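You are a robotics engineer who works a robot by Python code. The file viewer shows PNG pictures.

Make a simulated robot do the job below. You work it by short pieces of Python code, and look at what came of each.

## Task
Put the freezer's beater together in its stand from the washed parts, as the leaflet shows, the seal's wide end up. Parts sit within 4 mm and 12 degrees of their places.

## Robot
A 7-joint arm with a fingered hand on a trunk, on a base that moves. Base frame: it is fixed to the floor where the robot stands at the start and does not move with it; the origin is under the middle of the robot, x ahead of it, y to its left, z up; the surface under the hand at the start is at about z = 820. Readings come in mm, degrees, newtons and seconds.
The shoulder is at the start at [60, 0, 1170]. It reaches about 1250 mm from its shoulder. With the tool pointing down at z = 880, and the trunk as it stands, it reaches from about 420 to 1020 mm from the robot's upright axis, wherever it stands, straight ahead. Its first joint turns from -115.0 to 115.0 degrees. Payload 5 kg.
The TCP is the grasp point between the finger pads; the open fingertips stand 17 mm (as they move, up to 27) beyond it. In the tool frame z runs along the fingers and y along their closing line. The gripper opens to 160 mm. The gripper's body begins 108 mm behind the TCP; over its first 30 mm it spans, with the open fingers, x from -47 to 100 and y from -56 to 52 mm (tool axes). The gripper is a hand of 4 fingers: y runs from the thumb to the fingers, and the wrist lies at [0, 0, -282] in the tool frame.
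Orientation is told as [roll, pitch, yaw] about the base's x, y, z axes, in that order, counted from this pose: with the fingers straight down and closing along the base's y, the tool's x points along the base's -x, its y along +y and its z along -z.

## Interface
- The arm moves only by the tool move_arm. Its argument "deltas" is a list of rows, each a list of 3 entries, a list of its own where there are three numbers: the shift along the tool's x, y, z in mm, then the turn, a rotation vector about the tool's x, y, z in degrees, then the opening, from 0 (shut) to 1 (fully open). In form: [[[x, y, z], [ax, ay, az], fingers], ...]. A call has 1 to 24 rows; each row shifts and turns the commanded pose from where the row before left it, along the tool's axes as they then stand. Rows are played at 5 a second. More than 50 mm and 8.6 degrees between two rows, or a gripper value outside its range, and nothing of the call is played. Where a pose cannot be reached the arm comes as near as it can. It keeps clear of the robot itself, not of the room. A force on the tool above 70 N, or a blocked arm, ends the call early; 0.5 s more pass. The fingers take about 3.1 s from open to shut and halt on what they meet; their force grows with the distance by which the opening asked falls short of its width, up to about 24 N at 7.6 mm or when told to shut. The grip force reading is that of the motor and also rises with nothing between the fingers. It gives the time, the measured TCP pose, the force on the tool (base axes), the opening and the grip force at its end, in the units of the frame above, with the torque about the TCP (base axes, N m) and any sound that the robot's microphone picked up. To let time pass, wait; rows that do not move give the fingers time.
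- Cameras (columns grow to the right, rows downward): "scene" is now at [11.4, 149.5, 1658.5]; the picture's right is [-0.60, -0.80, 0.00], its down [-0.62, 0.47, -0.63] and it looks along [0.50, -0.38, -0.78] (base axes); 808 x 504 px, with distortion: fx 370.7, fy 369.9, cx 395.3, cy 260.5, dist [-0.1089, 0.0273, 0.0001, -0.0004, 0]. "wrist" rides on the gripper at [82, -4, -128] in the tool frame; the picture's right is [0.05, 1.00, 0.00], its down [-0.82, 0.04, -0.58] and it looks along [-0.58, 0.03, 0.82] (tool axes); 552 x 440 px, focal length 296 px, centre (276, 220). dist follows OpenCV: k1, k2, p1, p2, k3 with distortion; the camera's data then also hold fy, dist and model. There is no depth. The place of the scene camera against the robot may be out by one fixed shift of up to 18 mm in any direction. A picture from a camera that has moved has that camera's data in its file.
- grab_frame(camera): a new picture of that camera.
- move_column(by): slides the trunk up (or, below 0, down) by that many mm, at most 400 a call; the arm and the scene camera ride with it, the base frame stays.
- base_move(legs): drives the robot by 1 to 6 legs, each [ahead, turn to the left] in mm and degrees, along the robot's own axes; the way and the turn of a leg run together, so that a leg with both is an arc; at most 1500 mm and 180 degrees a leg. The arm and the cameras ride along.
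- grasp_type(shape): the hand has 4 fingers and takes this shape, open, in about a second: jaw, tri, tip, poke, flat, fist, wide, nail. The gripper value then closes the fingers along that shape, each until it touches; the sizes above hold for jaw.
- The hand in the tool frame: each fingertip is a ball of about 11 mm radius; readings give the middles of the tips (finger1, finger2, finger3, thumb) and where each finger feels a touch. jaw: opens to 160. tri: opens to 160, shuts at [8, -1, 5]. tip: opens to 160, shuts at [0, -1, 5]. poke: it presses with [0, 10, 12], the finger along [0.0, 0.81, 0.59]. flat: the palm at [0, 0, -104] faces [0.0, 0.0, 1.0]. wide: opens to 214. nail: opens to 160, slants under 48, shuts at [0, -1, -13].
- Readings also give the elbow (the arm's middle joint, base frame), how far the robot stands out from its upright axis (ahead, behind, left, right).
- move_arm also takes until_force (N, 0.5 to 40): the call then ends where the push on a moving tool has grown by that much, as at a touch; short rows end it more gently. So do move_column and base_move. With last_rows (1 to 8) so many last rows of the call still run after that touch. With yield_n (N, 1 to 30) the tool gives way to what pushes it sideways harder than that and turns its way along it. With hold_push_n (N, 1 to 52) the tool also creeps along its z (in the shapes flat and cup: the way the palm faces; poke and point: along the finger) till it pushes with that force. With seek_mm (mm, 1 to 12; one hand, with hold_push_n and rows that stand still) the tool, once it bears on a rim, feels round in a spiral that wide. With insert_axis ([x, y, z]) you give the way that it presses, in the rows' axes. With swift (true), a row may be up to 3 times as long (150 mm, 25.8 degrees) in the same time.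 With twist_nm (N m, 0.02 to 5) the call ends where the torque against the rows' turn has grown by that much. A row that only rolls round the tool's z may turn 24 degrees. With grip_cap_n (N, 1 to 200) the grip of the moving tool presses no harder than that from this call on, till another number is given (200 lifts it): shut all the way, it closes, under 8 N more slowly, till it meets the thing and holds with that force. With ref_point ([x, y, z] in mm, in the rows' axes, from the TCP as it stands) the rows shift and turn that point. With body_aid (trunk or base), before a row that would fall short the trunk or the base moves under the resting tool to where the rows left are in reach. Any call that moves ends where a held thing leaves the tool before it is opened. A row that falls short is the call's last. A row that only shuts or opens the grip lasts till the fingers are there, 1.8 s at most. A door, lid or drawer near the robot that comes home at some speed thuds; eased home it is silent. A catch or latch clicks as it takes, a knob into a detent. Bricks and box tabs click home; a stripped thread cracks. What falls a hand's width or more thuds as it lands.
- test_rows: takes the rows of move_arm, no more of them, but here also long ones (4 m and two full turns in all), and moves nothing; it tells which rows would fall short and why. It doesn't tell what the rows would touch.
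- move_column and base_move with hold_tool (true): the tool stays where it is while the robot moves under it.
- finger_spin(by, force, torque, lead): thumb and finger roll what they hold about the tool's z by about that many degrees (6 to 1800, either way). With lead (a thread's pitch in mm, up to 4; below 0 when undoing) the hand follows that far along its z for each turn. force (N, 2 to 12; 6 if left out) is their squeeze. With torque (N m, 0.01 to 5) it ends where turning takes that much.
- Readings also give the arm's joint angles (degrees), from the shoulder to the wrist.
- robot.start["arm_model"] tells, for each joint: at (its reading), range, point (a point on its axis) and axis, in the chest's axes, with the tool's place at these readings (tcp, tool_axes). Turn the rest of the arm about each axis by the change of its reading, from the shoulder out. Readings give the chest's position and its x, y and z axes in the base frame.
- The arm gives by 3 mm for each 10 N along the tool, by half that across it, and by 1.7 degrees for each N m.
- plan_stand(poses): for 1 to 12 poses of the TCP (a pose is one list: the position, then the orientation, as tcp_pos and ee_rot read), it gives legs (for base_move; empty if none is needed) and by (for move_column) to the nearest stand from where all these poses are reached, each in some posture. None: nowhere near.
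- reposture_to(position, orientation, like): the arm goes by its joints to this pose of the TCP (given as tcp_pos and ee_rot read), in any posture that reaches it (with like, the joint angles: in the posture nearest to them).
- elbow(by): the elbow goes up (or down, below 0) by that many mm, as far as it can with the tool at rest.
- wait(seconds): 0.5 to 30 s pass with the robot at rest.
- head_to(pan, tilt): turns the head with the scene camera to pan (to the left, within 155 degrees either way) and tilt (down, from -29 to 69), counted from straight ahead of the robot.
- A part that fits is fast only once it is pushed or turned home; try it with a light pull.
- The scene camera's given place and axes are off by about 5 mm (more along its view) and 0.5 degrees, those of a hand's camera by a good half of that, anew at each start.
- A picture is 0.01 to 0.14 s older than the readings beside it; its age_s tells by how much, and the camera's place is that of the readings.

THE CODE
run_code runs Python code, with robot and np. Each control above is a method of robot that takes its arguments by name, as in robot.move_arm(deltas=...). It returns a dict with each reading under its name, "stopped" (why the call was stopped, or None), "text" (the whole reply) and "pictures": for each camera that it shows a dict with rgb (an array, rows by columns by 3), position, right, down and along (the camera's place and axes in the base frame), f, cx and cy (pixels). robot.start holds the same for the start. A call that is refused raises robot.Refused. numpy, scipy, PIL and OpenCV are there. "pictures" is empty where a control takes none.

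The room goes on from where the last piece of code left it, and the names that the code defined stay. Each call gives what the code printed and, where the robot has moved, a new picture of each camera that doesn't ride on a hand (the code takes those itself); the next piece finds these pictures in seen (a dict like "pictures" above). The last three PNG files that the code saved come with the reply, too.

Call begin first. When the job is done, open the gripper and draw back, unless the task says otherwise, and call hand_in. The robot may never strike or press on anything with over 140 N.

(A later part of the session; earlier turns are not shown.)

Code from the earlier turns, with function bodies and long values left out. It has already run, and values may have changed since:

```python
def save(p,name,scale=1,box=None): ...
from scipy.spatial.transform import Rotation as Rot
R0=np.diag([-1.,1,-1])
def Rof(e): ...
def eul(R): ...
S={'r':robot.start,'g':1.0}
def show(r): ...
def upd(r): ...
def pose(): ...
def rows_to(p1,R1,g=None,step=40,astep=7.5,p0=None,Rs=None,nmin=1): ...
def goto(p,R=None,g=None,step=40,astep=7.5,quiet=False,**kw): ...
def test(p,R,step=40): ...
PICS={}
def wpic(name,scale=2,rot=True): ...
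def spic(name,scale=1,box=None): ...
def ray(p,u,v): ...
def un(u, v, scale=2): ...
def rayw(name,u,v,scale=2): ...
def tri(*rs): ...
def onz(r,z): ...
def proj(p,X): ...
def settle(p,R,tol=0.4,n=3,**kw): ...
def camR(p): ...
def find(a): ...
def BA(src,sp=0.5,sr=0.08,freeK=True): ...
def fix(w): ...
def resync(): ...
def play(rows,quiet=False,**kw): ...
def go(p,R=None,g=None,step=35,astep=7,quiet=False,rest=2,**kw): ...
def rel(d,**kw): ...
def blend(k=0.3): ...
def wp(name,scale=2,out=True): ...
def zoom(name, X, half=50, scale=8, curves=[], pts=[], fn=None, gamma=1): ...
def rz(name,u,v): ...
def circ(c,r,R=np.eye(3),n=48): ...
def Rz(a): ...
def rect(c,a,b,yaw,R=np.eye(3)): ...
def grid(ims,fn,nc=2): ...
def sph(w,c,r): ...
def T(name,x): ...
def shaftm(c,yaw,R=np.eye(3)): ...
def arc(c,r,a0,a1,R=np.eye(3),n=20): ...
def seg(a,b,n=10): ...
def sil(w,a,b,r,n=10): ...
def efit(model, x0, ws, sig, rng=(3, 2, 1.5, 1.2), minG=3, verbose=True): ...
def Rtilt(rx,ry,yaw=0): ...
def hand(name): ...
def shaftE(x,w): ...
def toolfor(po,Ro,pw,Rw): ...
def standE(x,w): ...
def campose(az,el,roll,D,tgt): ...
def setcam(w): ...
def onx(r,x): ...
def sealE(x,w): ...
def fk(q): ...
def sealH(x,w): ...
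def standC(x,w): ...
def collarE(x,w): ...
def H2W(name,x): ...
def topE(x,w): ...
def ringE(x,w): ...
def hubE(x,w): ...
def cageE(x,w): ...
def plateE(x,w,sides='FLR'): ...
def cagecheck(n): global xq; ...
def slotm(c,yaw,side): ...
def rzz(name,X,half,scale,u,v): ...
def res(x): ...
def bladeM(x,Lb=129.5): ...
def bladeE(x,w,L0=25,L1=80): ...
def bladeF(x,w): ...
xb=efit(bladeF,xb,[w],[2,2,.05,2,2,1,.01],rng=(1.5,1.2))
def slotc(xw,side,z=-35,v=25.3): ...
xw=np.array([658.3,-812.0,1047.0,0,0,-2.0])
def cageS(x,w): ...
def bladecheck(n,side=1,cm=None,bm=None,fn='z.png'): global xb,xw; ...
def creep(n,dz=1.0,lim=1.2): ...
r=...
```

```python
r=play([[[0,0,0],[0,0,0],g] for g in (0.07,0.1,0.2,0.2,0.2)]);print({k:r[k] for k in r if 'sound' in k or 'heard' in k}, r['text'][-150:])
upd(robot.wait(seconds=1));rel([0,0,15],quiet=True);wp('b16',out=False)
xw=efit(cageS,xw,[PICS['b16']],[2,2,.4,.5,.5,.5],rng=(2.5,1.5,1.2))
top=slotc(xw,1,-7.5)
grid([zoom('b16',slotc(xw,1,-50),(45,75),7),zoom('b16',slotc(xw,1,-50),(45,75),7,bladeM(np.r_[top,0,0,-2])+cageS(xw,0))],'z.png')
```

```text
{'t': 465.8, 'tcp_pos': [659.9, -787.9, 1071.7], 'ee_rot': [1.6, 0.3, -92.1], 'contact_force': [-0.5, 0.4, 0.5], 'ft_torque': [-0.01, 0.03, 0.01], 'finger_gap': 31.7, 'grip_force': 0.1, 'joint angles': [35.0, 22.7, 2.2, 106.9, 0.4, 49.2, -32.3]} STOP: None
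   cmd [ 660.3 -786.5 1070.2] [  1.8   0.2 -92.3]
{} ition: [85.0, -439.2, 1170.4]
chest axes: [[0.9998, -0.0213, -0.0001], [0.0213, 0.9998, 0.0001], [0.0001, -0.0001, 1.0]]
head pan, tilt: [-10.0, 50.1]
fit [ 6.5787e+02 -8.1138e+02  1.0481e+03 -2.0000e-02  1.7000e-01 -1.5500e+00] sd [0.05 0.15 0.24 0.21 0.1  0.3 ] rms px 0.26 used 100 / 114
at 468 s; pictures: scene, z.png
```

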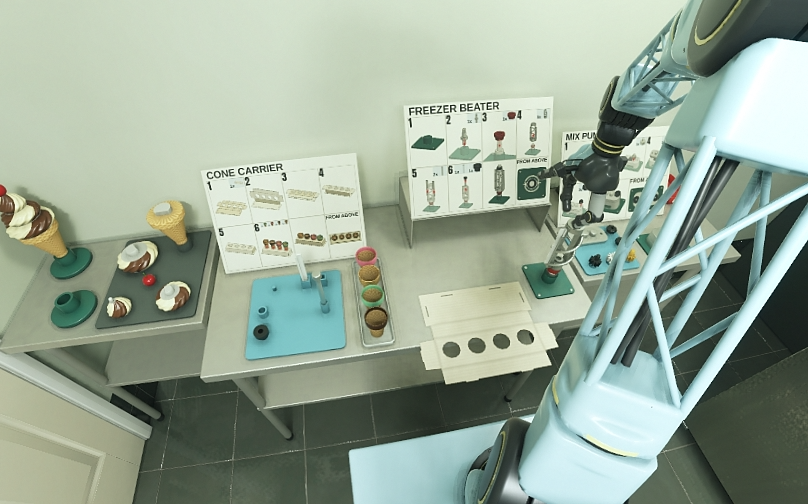

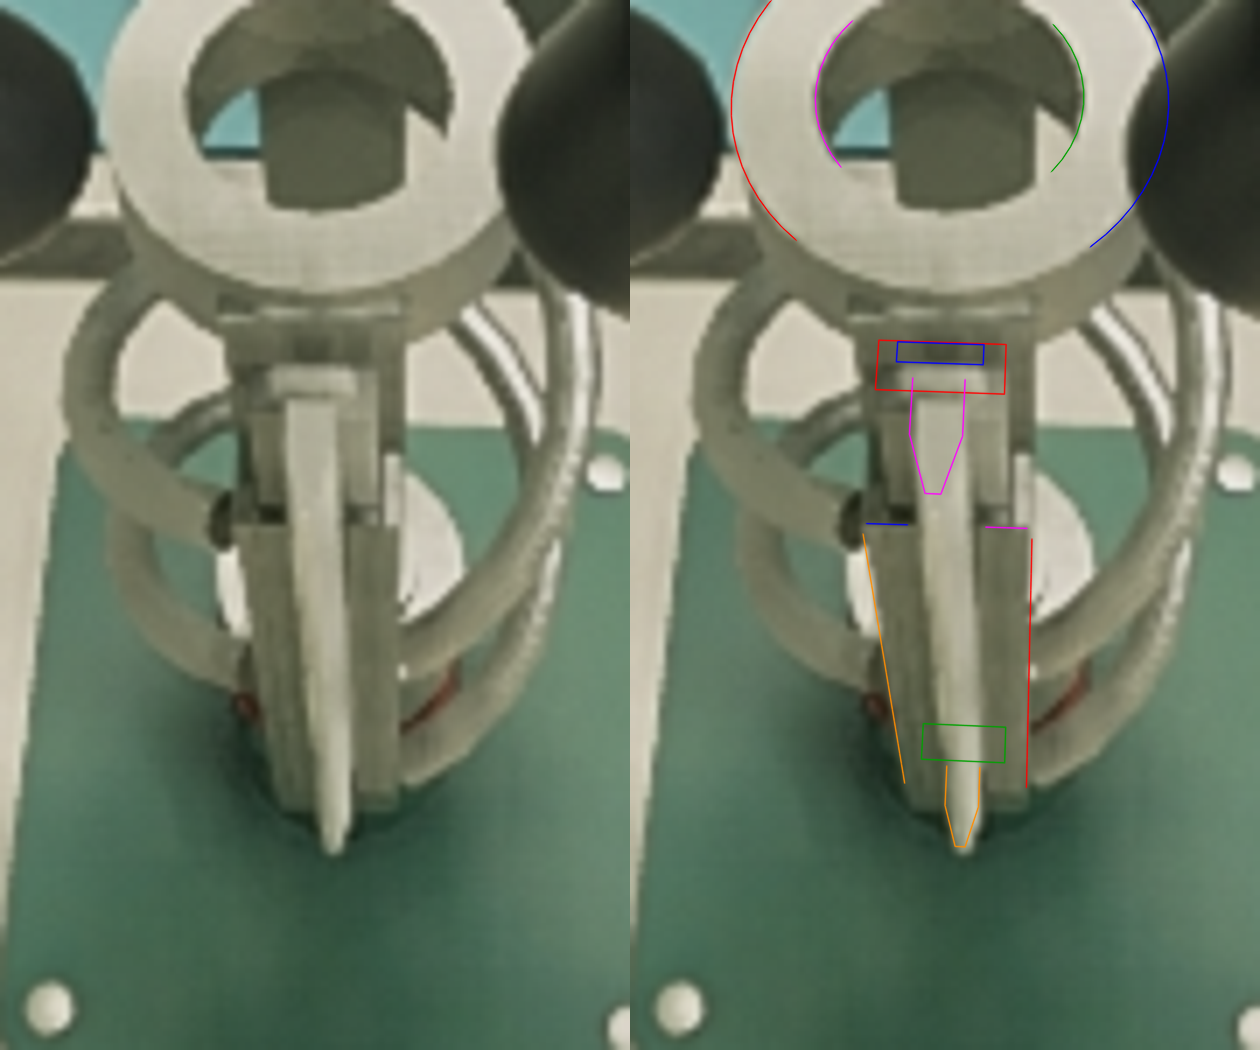

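```python
go([660,-780,1130],[0,0,-92],quiet=True)
go([760,-200,1110],quiet=True);blend()
go([766.4,-126.3,1030],quiet=True);blend(0.3)
go([766.4,-126.3,980],step=15,quiet=True);blend(0.3)
go([766.4,-126.3,954],step=6,until_force=2.5);wp('a1',out=False)
def bladeBk(x,w,L0=25,L1=80):
    c=np.array(x[:3]);R=Rtilt(x[3],x[4],x[5]);L=lambda v:c+R@np.array(v,float)
    return [seg(L([6,-2.5,-L0]),L([6,-2.5,-L1]),16),seg(L([-6,-2.5,-L0]),L([-6,-2.5,-L1]),16),seg(L([-5,-2.5,0]),L([5,-2.5,0]),8),
            seg(L([3.4,2.5,0]),L([5.2,2.5,0]),4),seg(L([-3.4,2.5,0]),L([-5.2,2.5,0]),4),seg(L([2.4,4,3]),L([2.4,7.5,3]),4),seg(L([-2.4,4,3]),L([-2.4,7.5,3]),4),
            seg(L([2.2,8.6,3]),L([1,12.5,3]),4),seg(L([-2.2,8.6,3]),L([-1,12.5,3]),4),seg(L([-.4,13.5,3]),L([.4,13.5,3]),3)]
w=hand('a1');z0=960.6-PICS['a1']['T'][0][2];print(z0)
xa_=efit(bladeBk,[0,0,6.4,0,0,270],[w],[2,2,.01,.2,.01,2],rng=(2.5,1.5,1.2))
grid([zoom('a1H',[0,0,-25],(35,65),9),zoom('a1H',[0,0,-25],(35,65),9,bladeM(xa_)[:3]+bladeBk(xa_,0)[:2],[[0,0,-5]])],'z.png')
```

```text
{'t': 476.7, 'tcp_pos': [766.3, -126.8, 954.8], 'ee_rot': [-0.1, 0.1, -92.1], 'contact_force': [0.3, 0.6, 0.4], 'ft_torque': [0.0, -0.03, -0.01], 'finger_gap': 31.7, 'grip_force': 0.1, 'joint angles': [-18.6, 39.0, 13.0, 97.3, -11.4, 45.0, 37.8]} STOP: None
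   cmd [ 766.4 -126.3  954. ] [ -0.1   0.  -92.1]
5.729381343151999
fit [-6.300e-01  9.600e-01  6.400e+00  4.000e-02  0.000e+00  2.693e+02] sd [0.08 0.08 0.01 0.1  0.01 0.7 ] rms px 0.36 used 64 / 67
at 477 s; pictures: scene, z.png
```

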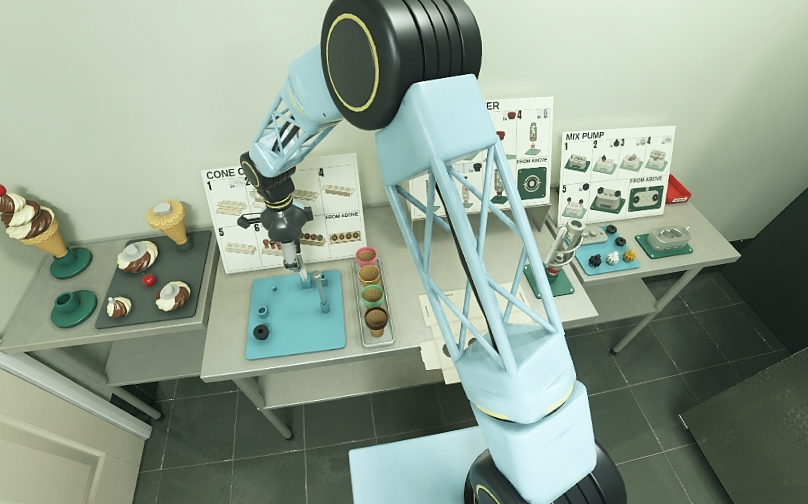

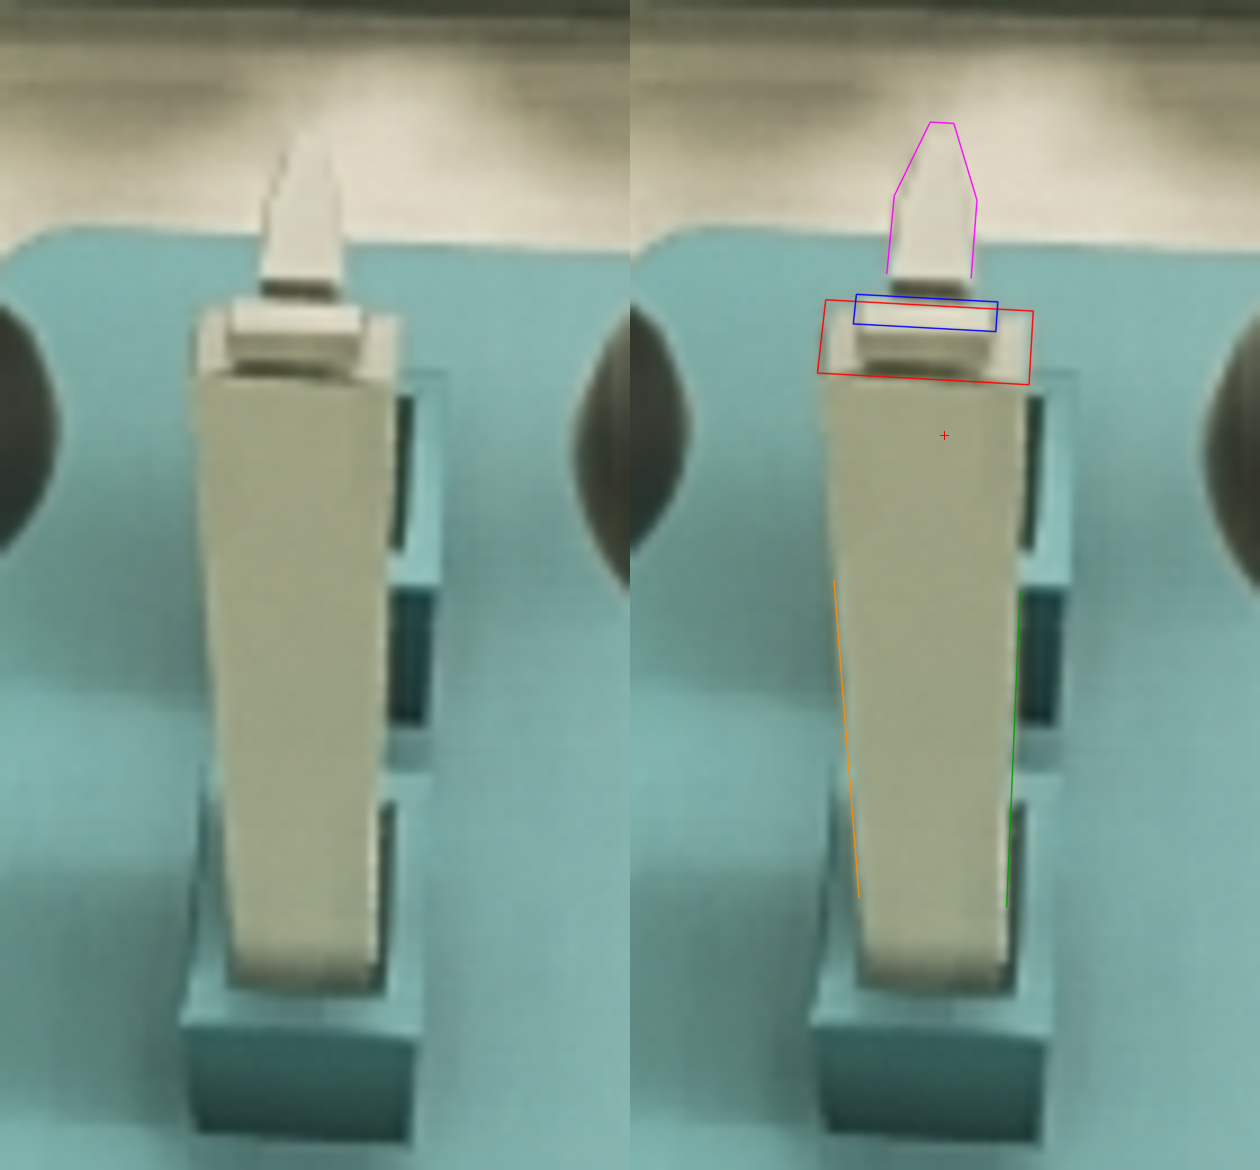

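```python
rel([1.6,0.4,0],quiet=True)
r=play([[[0,0,0],[0,0,0],0.11]]*2+[[[0,0,0],[0,0,0],0]]*3,grip_cap_n=18); print(r['fingertips'],r.get('touch'))
wp('a2',out=False)
r=rel([0,0,45],step=4,until_force=5,rest=3); print(r.get('touch'));wp('a3',out=False)
def bladeG(x,w,Lv=None):
    c=np.array(x[:3]);R=Rtilt(x[3],x[4],x[5]);Lb=x[6];L=lambda v:c+R@np.array(v,float);e=Lv or Lb-4
    o=[seg(L([6,-2.5,-35]),L([6,-2.5,-e]),24),seg(L([-6,-2.5,-35]),L([-6,-2.5,-e]),24),seg(L([-5,-2.5,0]),L([5,-2.5,0]),8),
            seg(L([-3,-1,3]),L([3,-1,3]),5),seg(L([2.4,4,3]),L([2.4,7.5,3]),4),seg(L([-2.4,4,3]),L([-2.4,7.5,3]),4),
            seg(L([2.2,8.6,3]),L([1,12.5,3]),4),seg(L([-2.2,8.6,3]),L([-1,12.5,3]),4),seg(L([-.4,13.5,3]),L([.4,13.5,3]),3)]
    if Lv is None: o.append(seg(L([-5,-2.5,-Lb]),L([5,-2.5,-Lb]),10))
    return o
w=hand('a3');xb=efit(bladeG,[-0.4,-0.3,6.3,-1.5,0,270,129.5],[w],[2,2,.05,2,2,2,.01],rng=(4,2.5,1.5,1.2))
hand('a2')
grid([zoom('a2H',[0,0,-35],(30,70),9),zoom('a3H',[0,0,-35],(30,70),9),zoom('a3H',[0,0,-35],(30,70),9,bladeG(xb,0))],'z.png',3)
```

```text
{'t': 479.5, 'tcp_pos': [767.7, -124.2, 953.7], 'ee_rot': [0.0, 0.1, -92.1], 'contact_force': [-1.0, 0.4, -1.1], 'ft_torque': [0.0, 0.03, -0.01], 'finger_gap': 14.2, 'grip_force': 17.9, 'joint angles': [-18.7, 39.1, 13.0, 97.0, -11.4, 45.1, 37.8]} STOP: None
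   cmd [ 768.  -125.9  954. ] [ -0.1   0.  -92.1]
[[29.8, 100.8, 1.7], [0.0, 13.1, 4.3], [-29.6, 101.9, 1.8], [0.0, -16.1, 2.8]] [None, [0.0, 4.4, 4.2], None, [-1.0, -6.2, 2.7]]
{'t': 482.7, 'tcp_pos': [768.7, -126.2, 998.4], 'ee_rot': [-0.1, 0.1, -92.1], 'contact_force': [0.5, 0.5, 0.4], 'ft_torque': [0.01, -0.02, -0.03], 'finger_gap': 13.6, 'grip_force': 17.6, 'joint angles': [-17.4, 36.1, 14.7, 96.0, -11.3, 49.3, 37.7]} STOP: None
   cmd [ 768.  -125.9  999. ] [ -0.1   0.  -92.1]
[None, [0.1, 6.0, 4.5], None, [0.3, -6.3, 3.2]]
fit [ 3.5000e-01 -2.5000e-01  6.2900e+00 -9.7000e-01  1.6000e-01  2.7044e+02
  1.2950e+02] sd [0.08 0.08 0.05 0.07 0.05 0.6  0.01] rms px 0.38 used 85 / 90
at 483 s; pictures: scene, z.png
```

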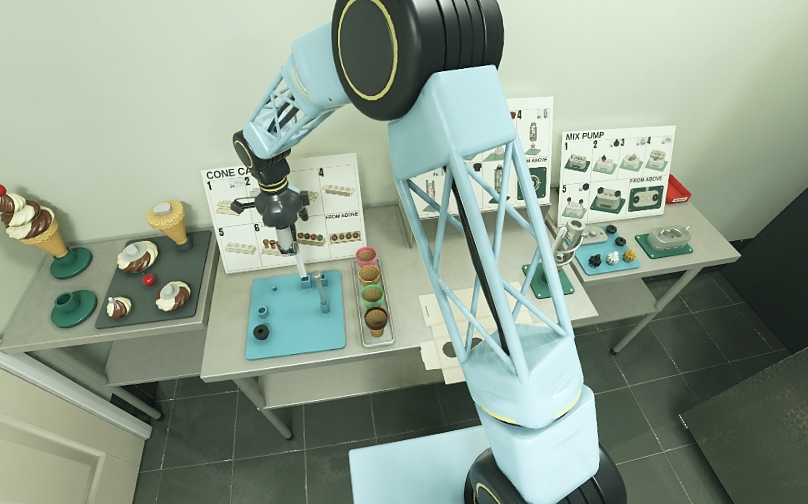

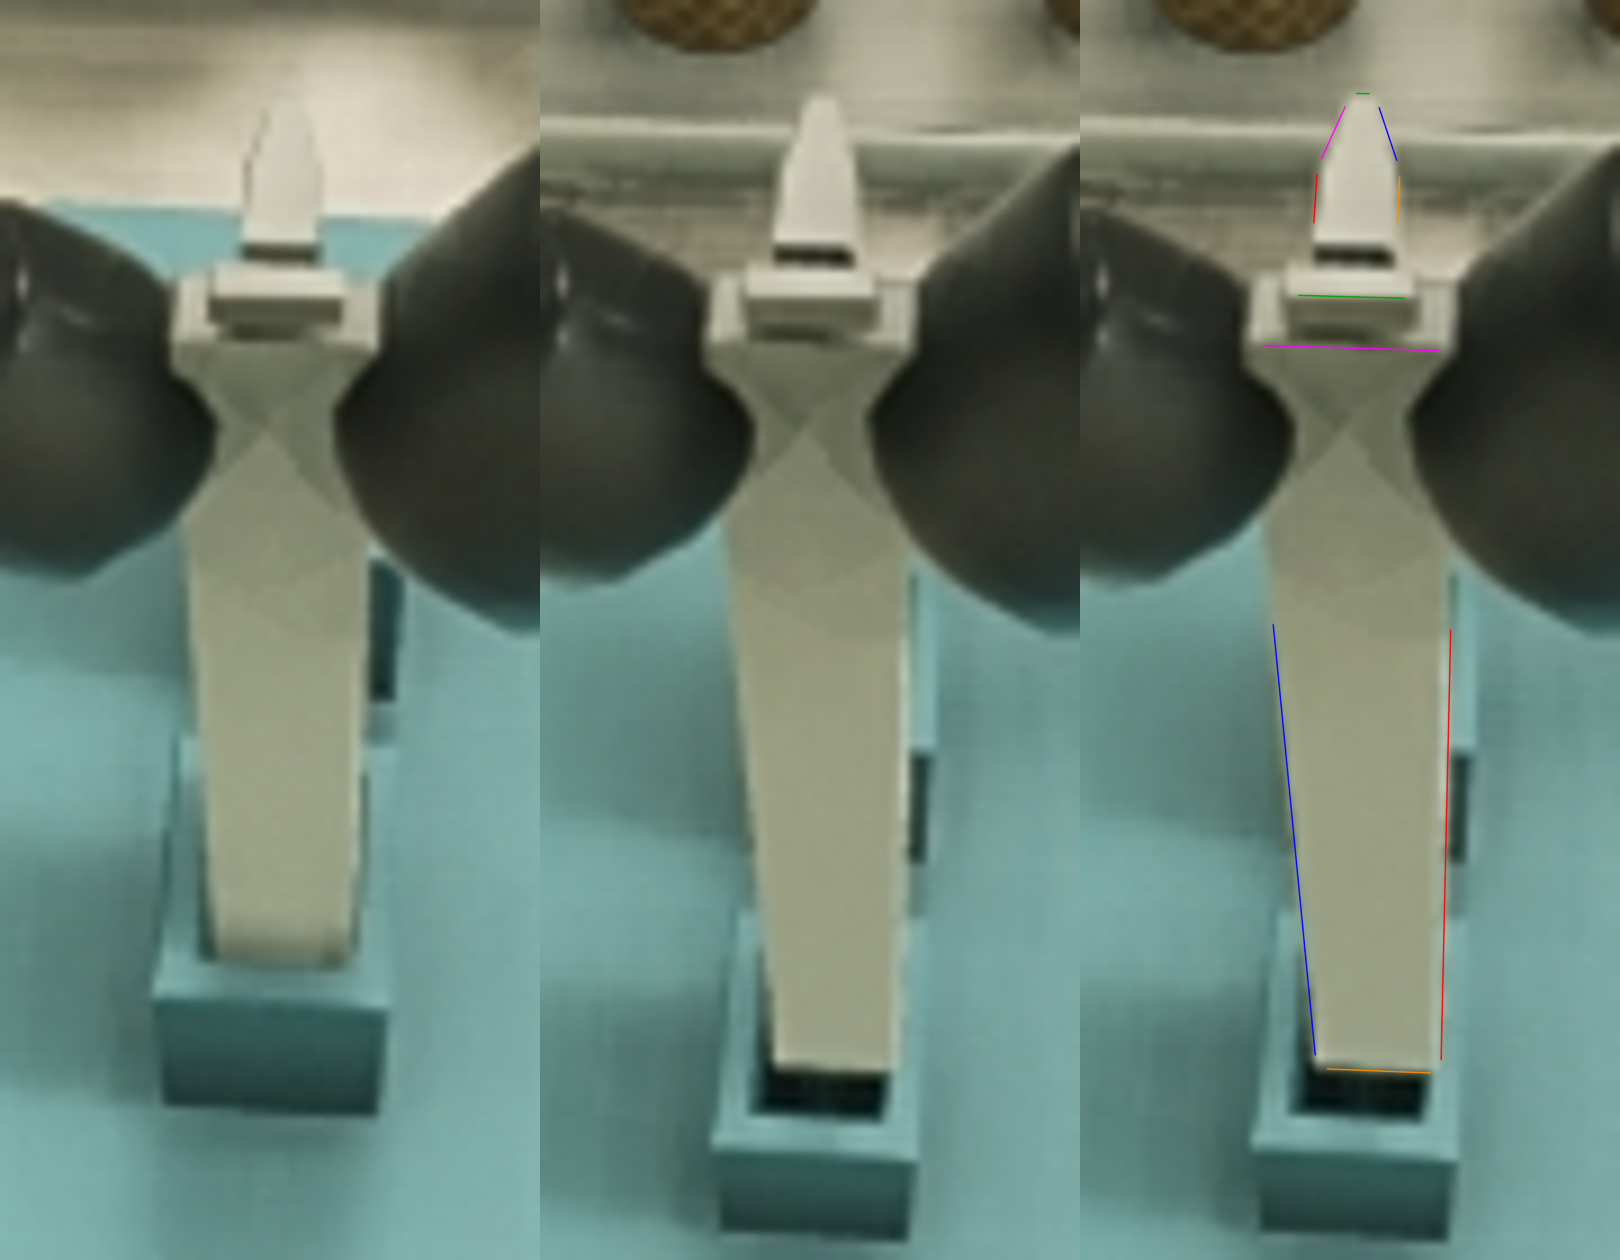

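```python
go([762,-130,1150],step=25,quiet=True)
go([665,-700,1210],[0,0,-92],step=30,quiet=True);blend()
go([657.3,-839,1205],step=20,quiet=True);blend(0.3)
xw=np.array([658.2,-811.9,1047.8,0,0,-1.7])
Ro=Rtilt(*xb[3:6]);bot=xb[:3]-Ro[:,2]*132.5
p,R=toolfor(bot,Ro,slotc(xw,-1,6,27.0),Rz(178.3));r=go(p,R,step=5,astep=1,until_force=2,rest=3)
wp('a4',out=False)
def cageT(x,w):
    c=np.array(x[:3]);R=Rtilt(x[3],x[4],x[5]);L=lambda v:c+R@np.array(v,float)
    return [arc(c,21.3,-55,65,R,24),arc(c,21.3,115,235,R,24),arc(c,13.09,-45,225,R,36),
      seg(L([8.8,30.5,-38]),L([8.8,30.5,-140]),20),seg(L([-8.8,30.5,-38]),L([-8.8,30.5,-140]),20)]
w=hand('a4');xb=efit(bladeG,xb,[w],[1,1,.05,1,1,1,.01],rng=(2.5,1.5,1.2))
xw=efit(cageT,xw,[PICS['a4']],[2,2,.4,.3,.3,.5],rng=(2.5,1.5,1.2))
bw=[np.array([H2W('a4',q) for q in c]) for c in bladeG(xb,0)]
bp=[np.array([slotc(xw,-1,-4.5,22.3)+Rz(xw[5])@[s*8.8,dy,0] for s,dy in((1,3),(1,0),(-1,0),(-1,3))])]
grid([zoom('a4',slotc(xw,0,0),(35,50),10,gamma=0.8),zoom('a4',slotc(xw,0,0),(35,50),10,cageT(xw,0)+bw+bp,gamma=0.8)],'z.png')
```

```text
{'t': 493.0, 'tcp_pos': [658.1, -837.0, 1179.8], 'ee_rot': [0.9, 0.0, -92.0], 'contact_force': [0.2, 0.3, -1.1], 'ft_torque': [0.03, -0.01, 0.01], 'finger_gap': 13.5, 'grip_force': 18.1, 'joint angles': [34.7, 20.1, -2.7, 95.9, 1.9, 63.3, -37.3]} STOP: None
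   cmd [ 657.8 -838.6 1180. ] [  1.   -0.2 -92.1]
fit [ 3.600e-01  4.000e-02  6.280e+00 -1.390e+00  9.600e-01  2.705e+02
  1.295e+02] sd [0.08 0.07 0.05 0.07 0.06 0.48 0.01] rms px 0.39 used 87 / 90
fit [ 6.58340e+02 -8.11770e+02  1.04851e+03  9.00000e-02 -1.00000e-02
 -8.60000e-01] sd [0.05 0.11 0.49 0.13 0.11 0.32] rms px 0.26 used 109 / 124
at 493 s; pictures: scene, z.png
```

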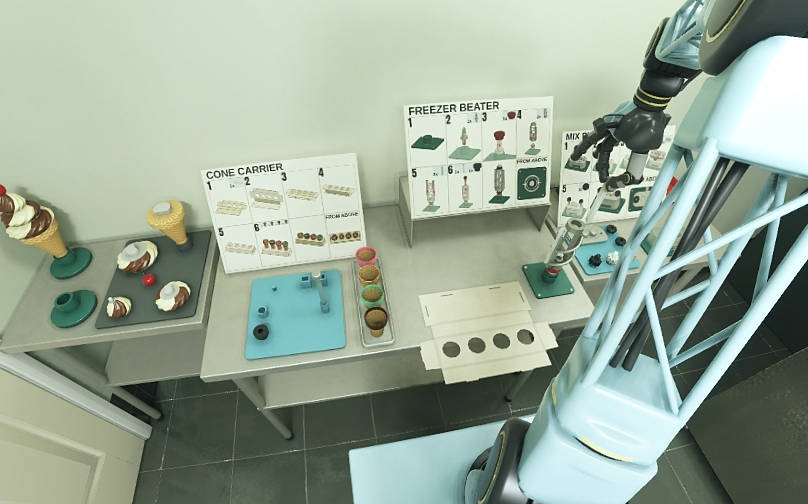

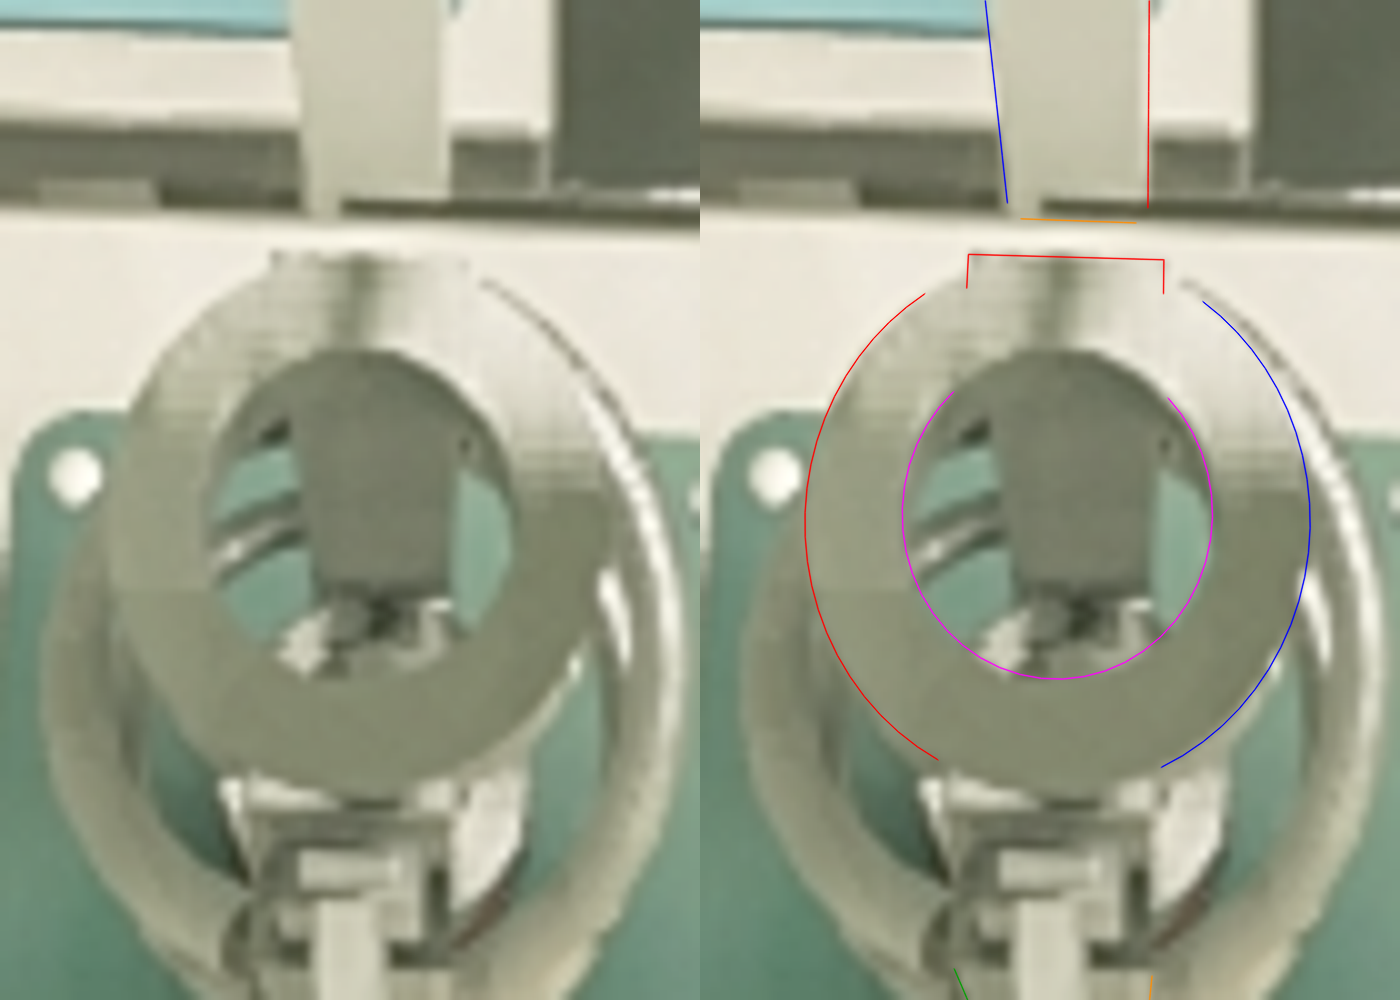

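```python
def cageT(x,w):
    c=np.array(x[:3]);R=Rtilt(x[3],x[4],x[5]);L=lambda v:c+R@np.array(v,float)
    return [arc(c,21.3,-55,65,R,24),arc(c,21.3,115,235,R,24),arc(c,13.09,-45,225,R,36),
      seg(L([8.8,30.5,-38]),L([8.8,30.5,-140]),20),seg(L([-8.8,30.5,-38]),L([-8.8,30.5,-140]),20),
      seg(L([8.8,-19.3,-45]),L([8.8,-19.3,-110]),12),seg(L([-8.8,-19.3,-45]),L([-8.8,-19.3,-110]),12)]
rel([0,22,4],step=6,quiet=True,rest=3);wp('a5',out=False);w=hand('a5')
xb[4]=0.16;xb=efit(bladeG,xb,[w],[1,1,.05,1,1,1,.01],rng=(2,1.5,1.2))
z1=zoom('a5H',[0,0,-110],(30,40),10,gamma=0.8);z2=zoom('a5H',[0,0,-110],(30,40),10,bladeG(xb,0),gamma=0.8)
Ro=Rtilt(*xb[3:6]);bot=xb[:3]-Ro[:,2]*132.5
p,R=toolfor(bot,Ro,slotc(xw,-1,6,27.0),Rz(178.7));go(p+[0,0,4],R,step=6,quiet=True);r=go(p,R,rest=3)
wp('a6',out=False);xw=efit(cageT,xw,[PICS['a6']],[2,2,.4,.3,.3,.5],rng=(2.5,1.5,1.2))
def relA(n):
    Ro=Rtilt(*xb[3:6]);b=H2W(n,xb[:3]-Ro[:,2]*(xb[6]+3));Rw=PICS[n]['T'][1]@R0.T@Ro
    d=Rtilt(*xw[3:6]).T@(b-slotc(xw,-1));print('end - slot',d.round(2),'rot',Rot.from_matrix(Rw).as_euler('ZYX',degrees=True).round(2),'axis',Rw[:,2].round(4));return d
d=relA('a6')
bw=[np.array([H2W('a6',q) for q in c]) for c in bladeG(xb,0)]
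bp=[np.array([slotc(xw,-1,-4.5,22.3)+Rz(xw[5])@[s*8.8,dy,0] for s,dy in((1,3),(1,0),(-1,0),(-1,3))])]
grid([z1,z2,zoom('a6',slotc(xw,0,0),(30,40),10,cageT(xw,0)+bw+bp,gamma=0.8)],'z.png',3)
```

```text
fit [ 4.7000e-01 -3.0000e-02  6.2700e+00 -1.2200e+00  1.8000e-01  2.7016e+02
  1.2950e+02] sd [0.08 0.07 0.05 0.07 0.05 0.53 0.01] rms px 0.33 used 81 / 90
{'t': 496.7, 'tcp_pos': [657.7, -838.0, 1179.1], 'ee_rot': [0.9, -0.3, -91.5], 'contact_force': [-0.2, -0.1, 0.9], 'ft_torque': [-0.01, 0.01, 0.01], 'finger_gap': 13.5, 'grip_force': 18.0, 'joint angles': [34.4, 20.0, -2.8, 96.0, 1.4, 63.1, -37.5]} STOP: None
   cmd [ 658.1 -838.3 1180.7] [  1.2  -0.2 -91.5]
fit [ 6.57500e+02 -8.12340e+02  1.04874e+03  6.50000e-01  1.80000e-01
 -6.80000e-01] sd [0.05 0.09 0.38 0.2  0.08 0.17] rms px 0.33 used 132 / 148
end - slot [-1.03 -1.86 39.59] rot [ 1.7865e+02 -3.1000e-01  8.0000e-02] axis [0.0055 0.0013 1.    ]
at 497 s; pictures: scene, z.png
```

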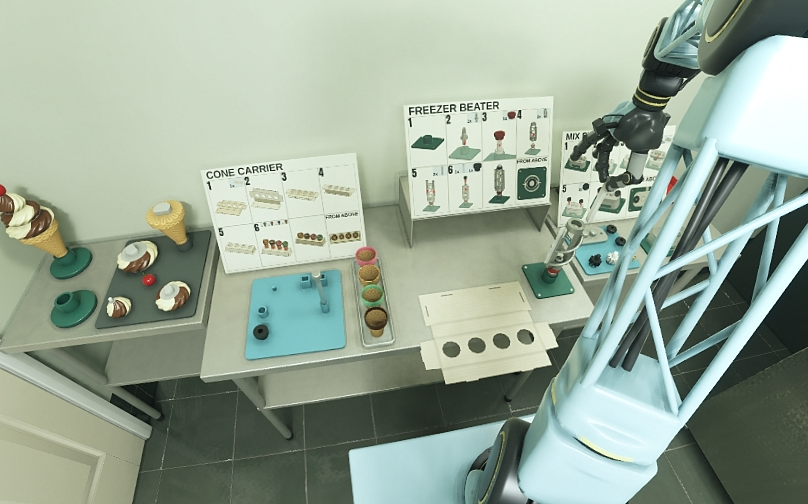

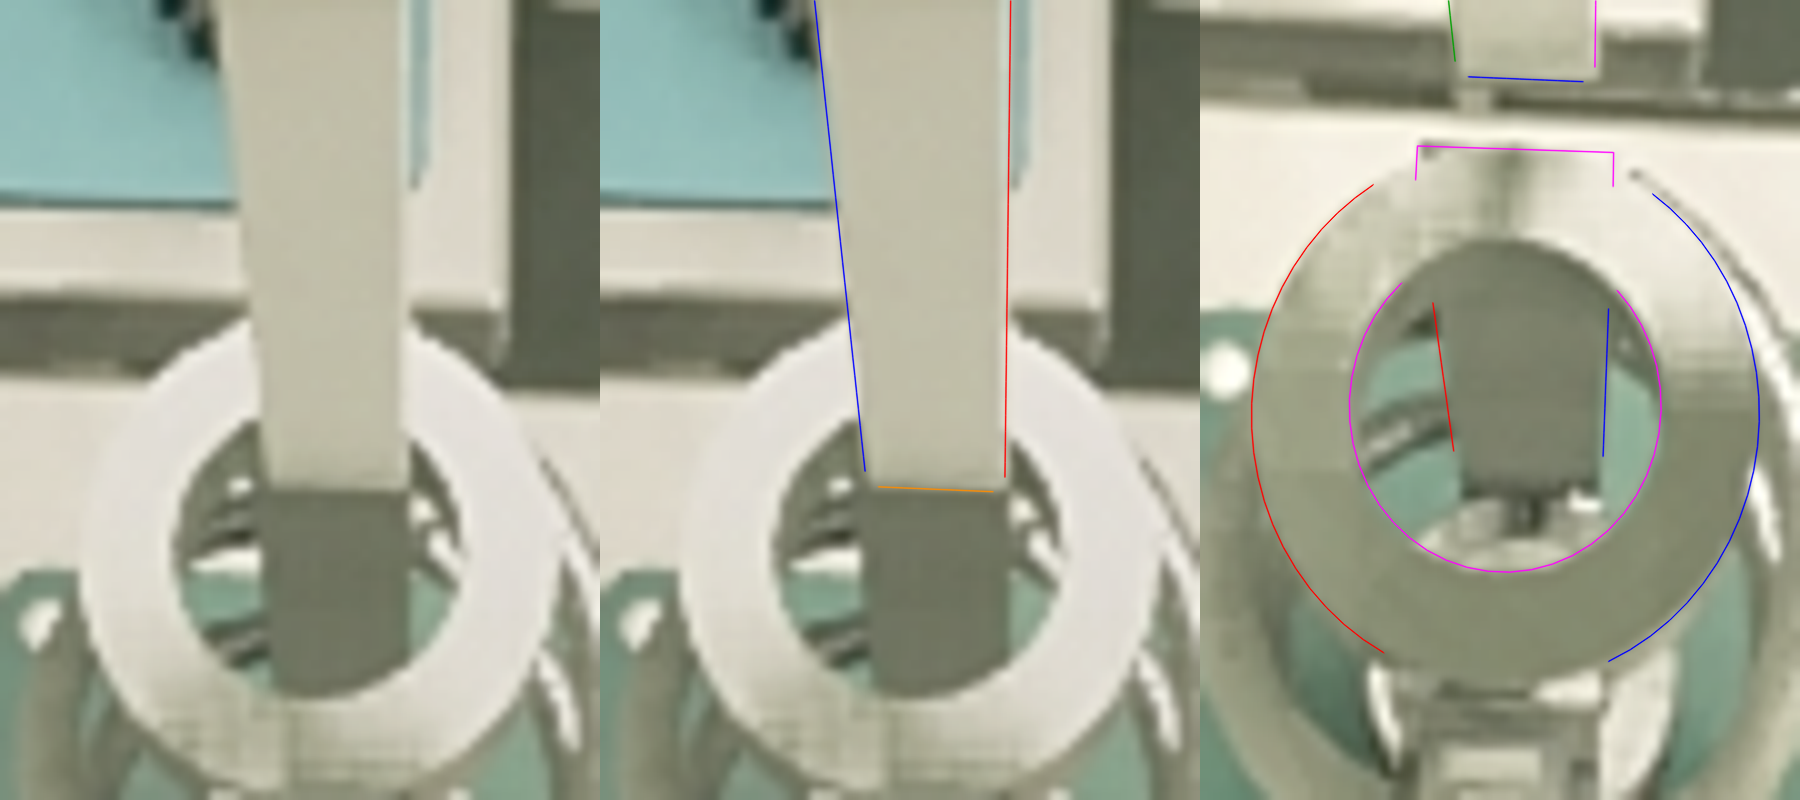

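```python
rel([0.95,0.3,0],quiet=True)
r=rel([0,0,-33],step=3,until_force=2,rest=3)
def checkA(n):
    global xb,xw
    wp(n,out=False);w=hand(n)
    top=(PICS[n]['T'][0][2]+6.3-1047.8)*0.99-3
    xb=efit(lambda x,w:bladeG(x,w,min(top,125)),xb,[w],[.3,1,.05,1,.01,.3,.01],rng=(1.5,1.2))
    x0=xw.copy();x0[2]=1047.8;x0[3]=0
    xw=efit(cageT,x0,[PICS[n]],[2,2,.3,.05,.3,.5],rng=(2.5,1.5,1.2));d=relA(n)
    bw=[np.array([H2W(n,q) for q in c]) for c in bladeG(xb,0,min(top,125))]
    bp=[np.array([slotc(xw,-1,-4.5,22.3)+Rz(xw[5])@[s*8.8,dy,0] for s,dy in((1,3),(1,0),(-1,0),(-1,3))])]
    grid([zoom(n,slotc(xw,-1,0,10),(33,45),10,gamma=0.8),zoom(n,slotc(xw,-1,0,10),(33,45),10,cageT(xw,0)+bw+bp,gamma=0.8)],'z.png')
    return d
d=checkA('a7')
```

```text
{'t': 500.4, 'tcp_pos': [657.6, -836.5, 1145.6], 'ee_rot': [0.9, -0.3, -91.5], 'contact_force': [-0.1, 0.0, -0.2], 'ft_torque': [0.02, -0.03, -0.01], 'finger_gap': 12.6, 'grip_force': 17.7, 'joint angles': [34.3, 21.5, -2.8, 98.3, 1.5, 59.3, -37.5]} STOP: None
   cmd [ 659.1 -838.  1147.7] [  1.2  -0.2 -91.5]
fit [ 2.3000e-01  4.4000e-01  6.2700e+00 -2.6300e+00  1.8000e-01  2.7023e+02
  1.2950e+02] sd [0.08 0.07 0.05 0.07 0.01 0.29 0.01] rms px 0.31 used 57 / 80
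fit [ 6.57150e+02 -8.12170e+02  1.04789e+03  5.00000e-02  1.00000e-02
 -1.22000e+00] sd [0.05 0.08 0.26 0.07 0.05 0.12] rms px 0.27 used 130 / 148
end - slot [-3.08 -0.15  6.8 ] rot [ 1.7875e+02 -1.7500e+00  1.2000e-01] axis [0.0305 0.0015 0.9995]
at 500 s; pictures: scene, z.png
```

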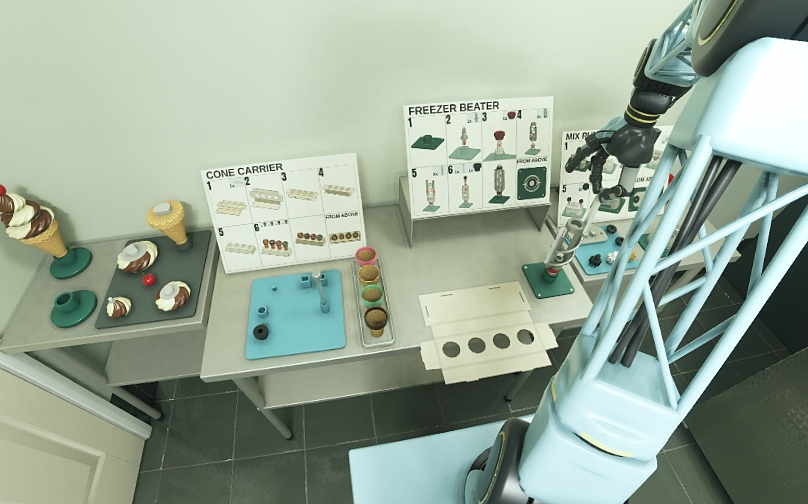

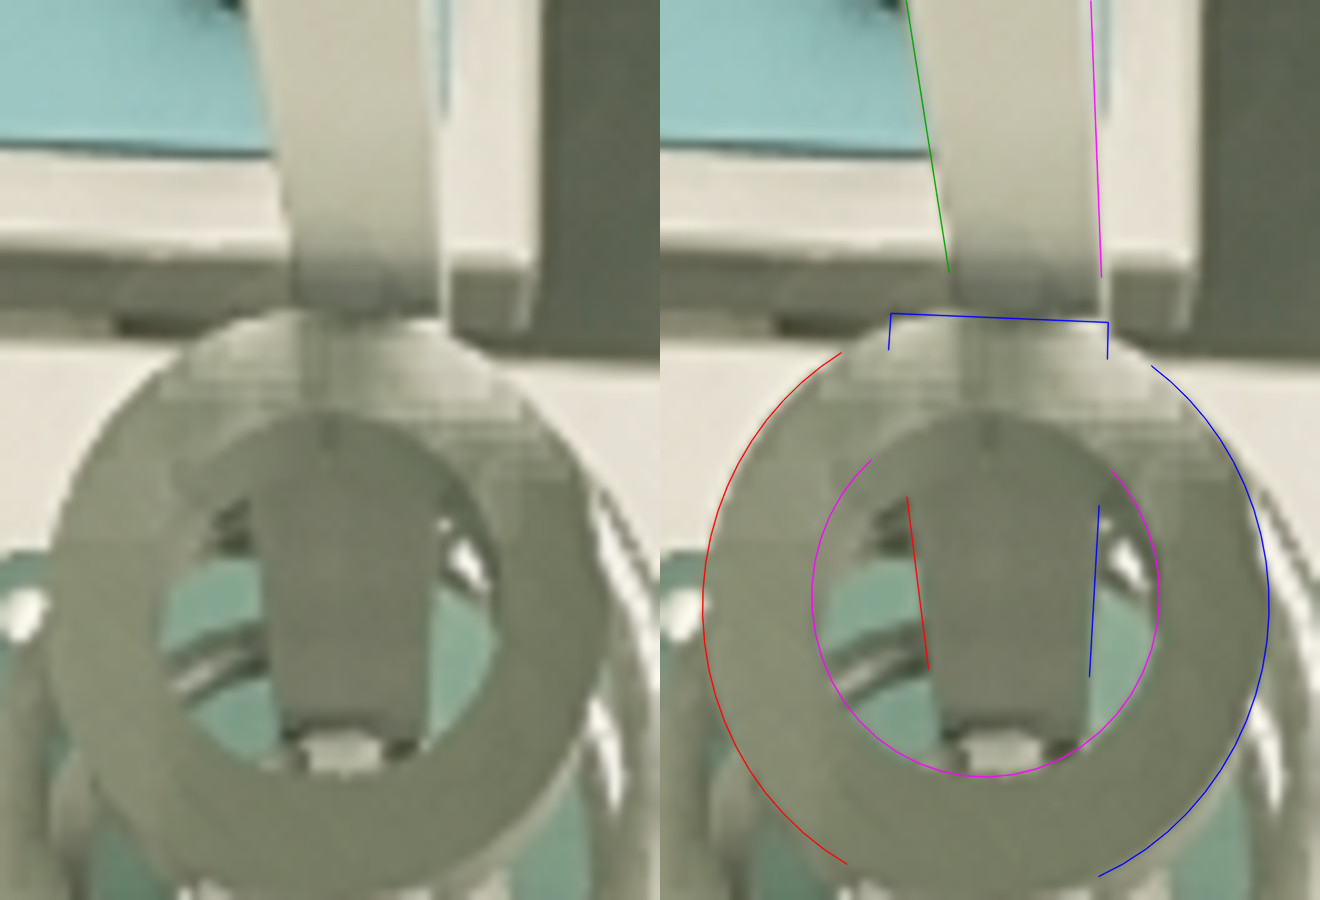

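```python
print(S['r']['fingertips'],S['r'].get('touch'))
rel([0,-1.5,0],quiet=True)
rel([0,0,40],step=5,quiet=True)
rel([0,23,0],step=6,quiet=True)
ims=[]
for i in range(3):
    r=upd(robot.wait(seconds=2));n='a8%d'%i;wp(n,out=False);w=hand(n)
    xb=efit(bladeG,xb,[w],[1,1,.05,1,1,1,.01],rng=(2.5,1.5,1.2));print(r['finger_gap'],r['grip_force'],r['fingertips'],r['touch'])
grid([zoom(n+'H',[0,0,-35],(30,70),9),zoom(n+'H',[0,0,-35],(30,70),9,bladeG(xb,0))],'z.png')
```

```text
[[29.7, 93.9, 4.5], [0.1, 13.7, 4.8], [-29.8, 95.7, 4.9], [0.0, -16.1, 2.8]] [None, [0.0, 6.1, 3.8], None, [0.1, -5.8, 2.6]]
fit [ 5.500e-01  6.500e-01  6.260e+00 -3.400e+00  1.700e-01  2.707e+02
  1.295e+02] sd [0.08 0.08 0.05 0.07 0.05 0.54 0.01] rms px 0.34 used 86 / 90
13.5 17.6 [[29.7, 93.9, 4.5], [0.0, 12.4, 4.3], [-29.8, 95.7, 4.9], [-0.1, -15.8, 1.9]] [None, [-0.4, 5.7, 3.5], None, [-0.1, -5.6, 2.6]]
fit [ 5.8000e-01  6.3000e-01  6.2600e+00 -3.3700e+00  1.9000e-01  2.7073e+02
  1.2950e+02] sd [0.08 0.09 0.05 0.07 0.05 0.54 0.01] rms px 0.36 used 86 / 90
13.5 17.9 [[29.7, 93.9, 4.5], [0.0, 12.4, 4.3], [-29.8, 95.7, 4.9], [-0.1, -15.8, 1.9]] [None, [0.4, 6.2, 4.3], None, [-0.2, -7.0, 2.8]]
fit [ 6.2000e-01  2.4000e-01  6.2600e+00 -2.7000e+00  2.3000e-01  2.7113e+02
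  1.2950e+02] sd [0.07 0.09 0.05 0.07 0.05 0.57 0.01] rms px 0.39 used 85 / 90
13.8 18.2 [[29.7, 93.9, 4.5], [0.0, 12.4, 4.3], [-29.8, 95.7, 4.9], [-0.1, -15.8, 1.9]] [None, [0.2, 5.6, 4.3], None, [-0.1, -6.5, 3.2]]
at 511 s; pictures: scene, z.png
```

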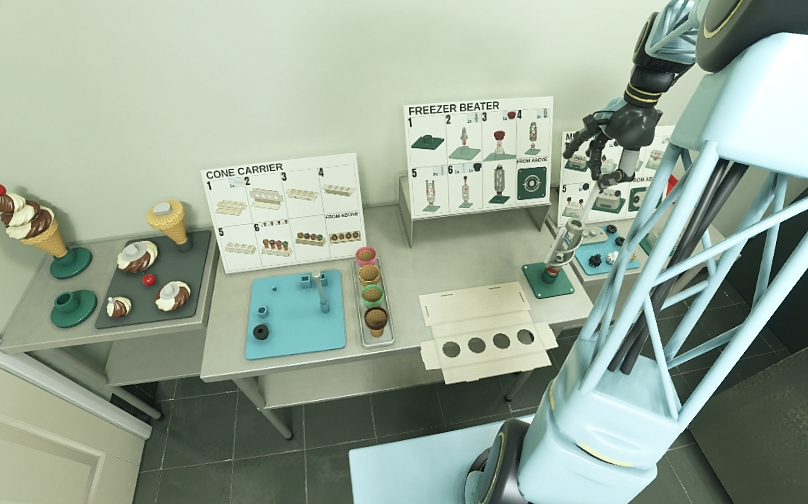

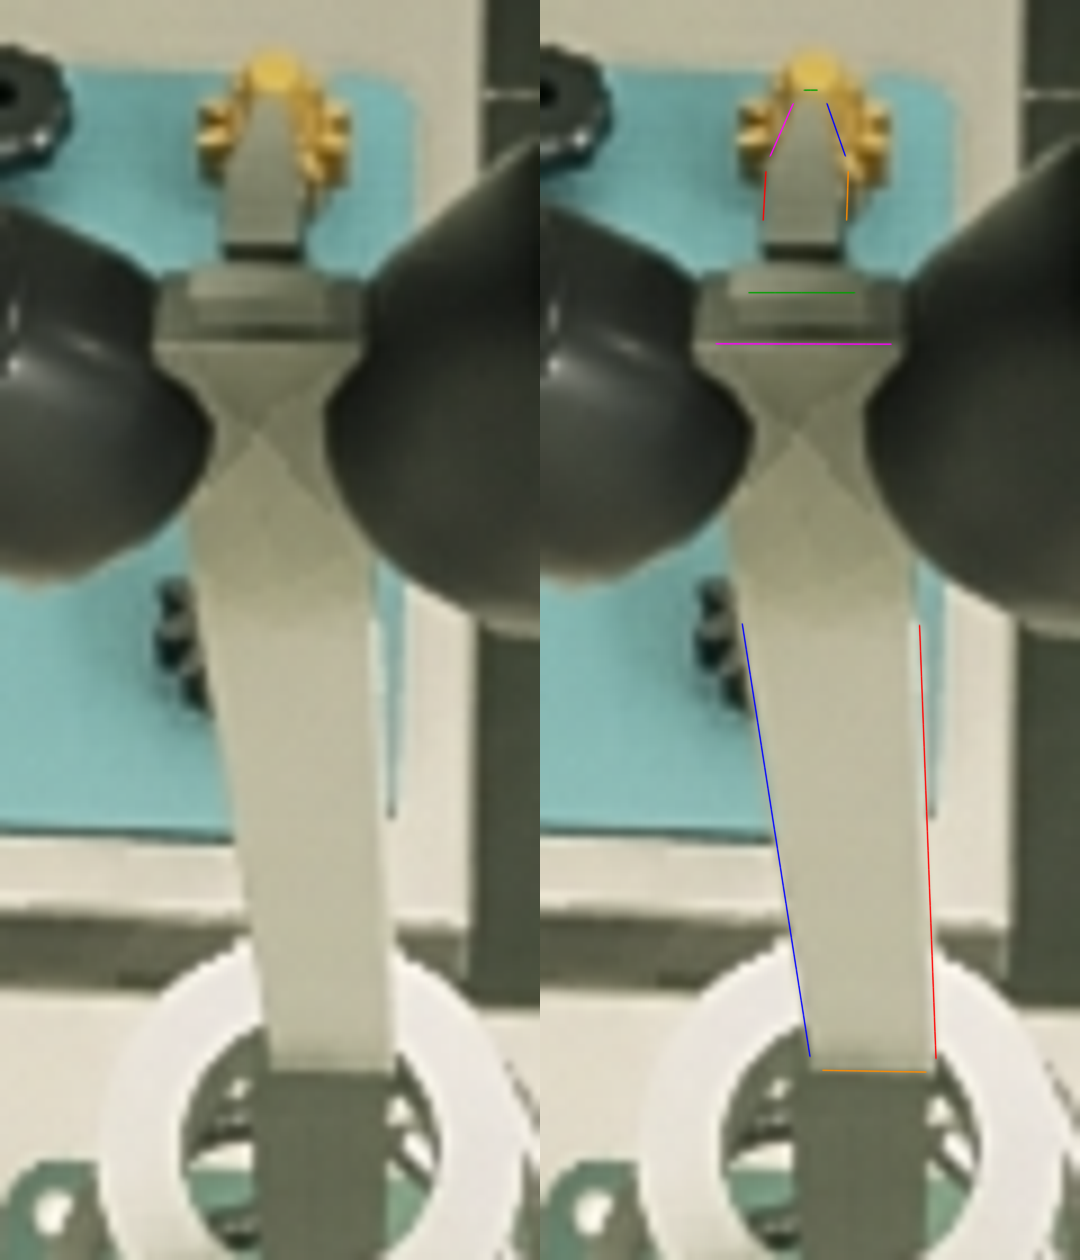

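```python
r=play([[[0,0,0],[0,0,0],0]]*5,grip_cap_n=200)
for i in range(7):
    r=upd(robot.wait(seconds=1.5));n='a9%d'%i;wp(n,out=False);w=hand(n)
    xb=efit(bladeG,xb,[w],[1,1,.05,1,1,1,.01],rng=(3,2,1.5,1.2),verbose=False);print(xb.round(2).tolist(),r['finger_gap'],r['grip_force'],r['touch'])
grid([zoom(n+'H',[0,0,-35],(30,70),7),zoom(n+'H',[0,0,-35],(30,70),7,bladeG(xb,0))],'z.png')
```

```text
{'t': 511.7, 'tcp_pos': [658.9, -817.2, 1186.5], 'ee_rot': [0.9, -0.3, -91.5], 'contact_force': [0.1, -0.3, -0.5], 'ft_torque': [0.0, 0.04, 0.0], 'finger_gap': 13.4, 'grip_force': 24.1, 'joint angles': [32.9, 18.5, -2.6, 97.3, 1.2, 63.3, -35.6]} STOP: None
   cmd [ 659.1 -816.5 1187.7] [  1.2  -0.2 -91.5]
[0.68, 0.01, 6.26, -2.56, 0.25, 271.68, 129.5] 13.4 24.3 [None, [-0.5, 6.0, 3.8], None, [0.4, -5.6, 3.0]]
[0.68, -0.12, 6.26, -2.47, 0.25, 271.83, 129.5] 13.4 24.0 [None, [0.2, 6.7, 3.4], None, [0.3, -5.8, 3.1]]
[0.67, -0.08, 6.26, -2.5, 0.25, 271.9, 129.5] 13.4 23.7 [None, [-0.6, 6.3, 4.0], None, [-0.7, -6.4, 3.3]]
[0.67, -0.12, 6.26, -2.47, 0.25, 271.9, 129.5] 13.4 23.9 [None, [-0.7, 6.1, 3.9], None, [0.8, -5.5, 2.5]]
[0.68, -0.08, 6.26, -2.5, 0.26, 271.95, 129.5] 13.4 24.1 [None, [-0.4, 5.5, 4.0], None, [-0.2, -5.5, 2.7]]
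[0.67, -0.05, 6.26, -2.52, 0.25, 271.97, 129.5] 13.4 24.3 [None, [0.2, 6.1, 4.2], None, [-0.3, -5.9, 3.5]]
[0.68, -0.15, 6.27, -2.45, 0.26, 271.91, 129.5] 13.4 23.3 [None, [0.6, 6.3, 3.9], None, [0.2, -5.4, 2.3]]
at 522 s; pictures: scene, z.png
```

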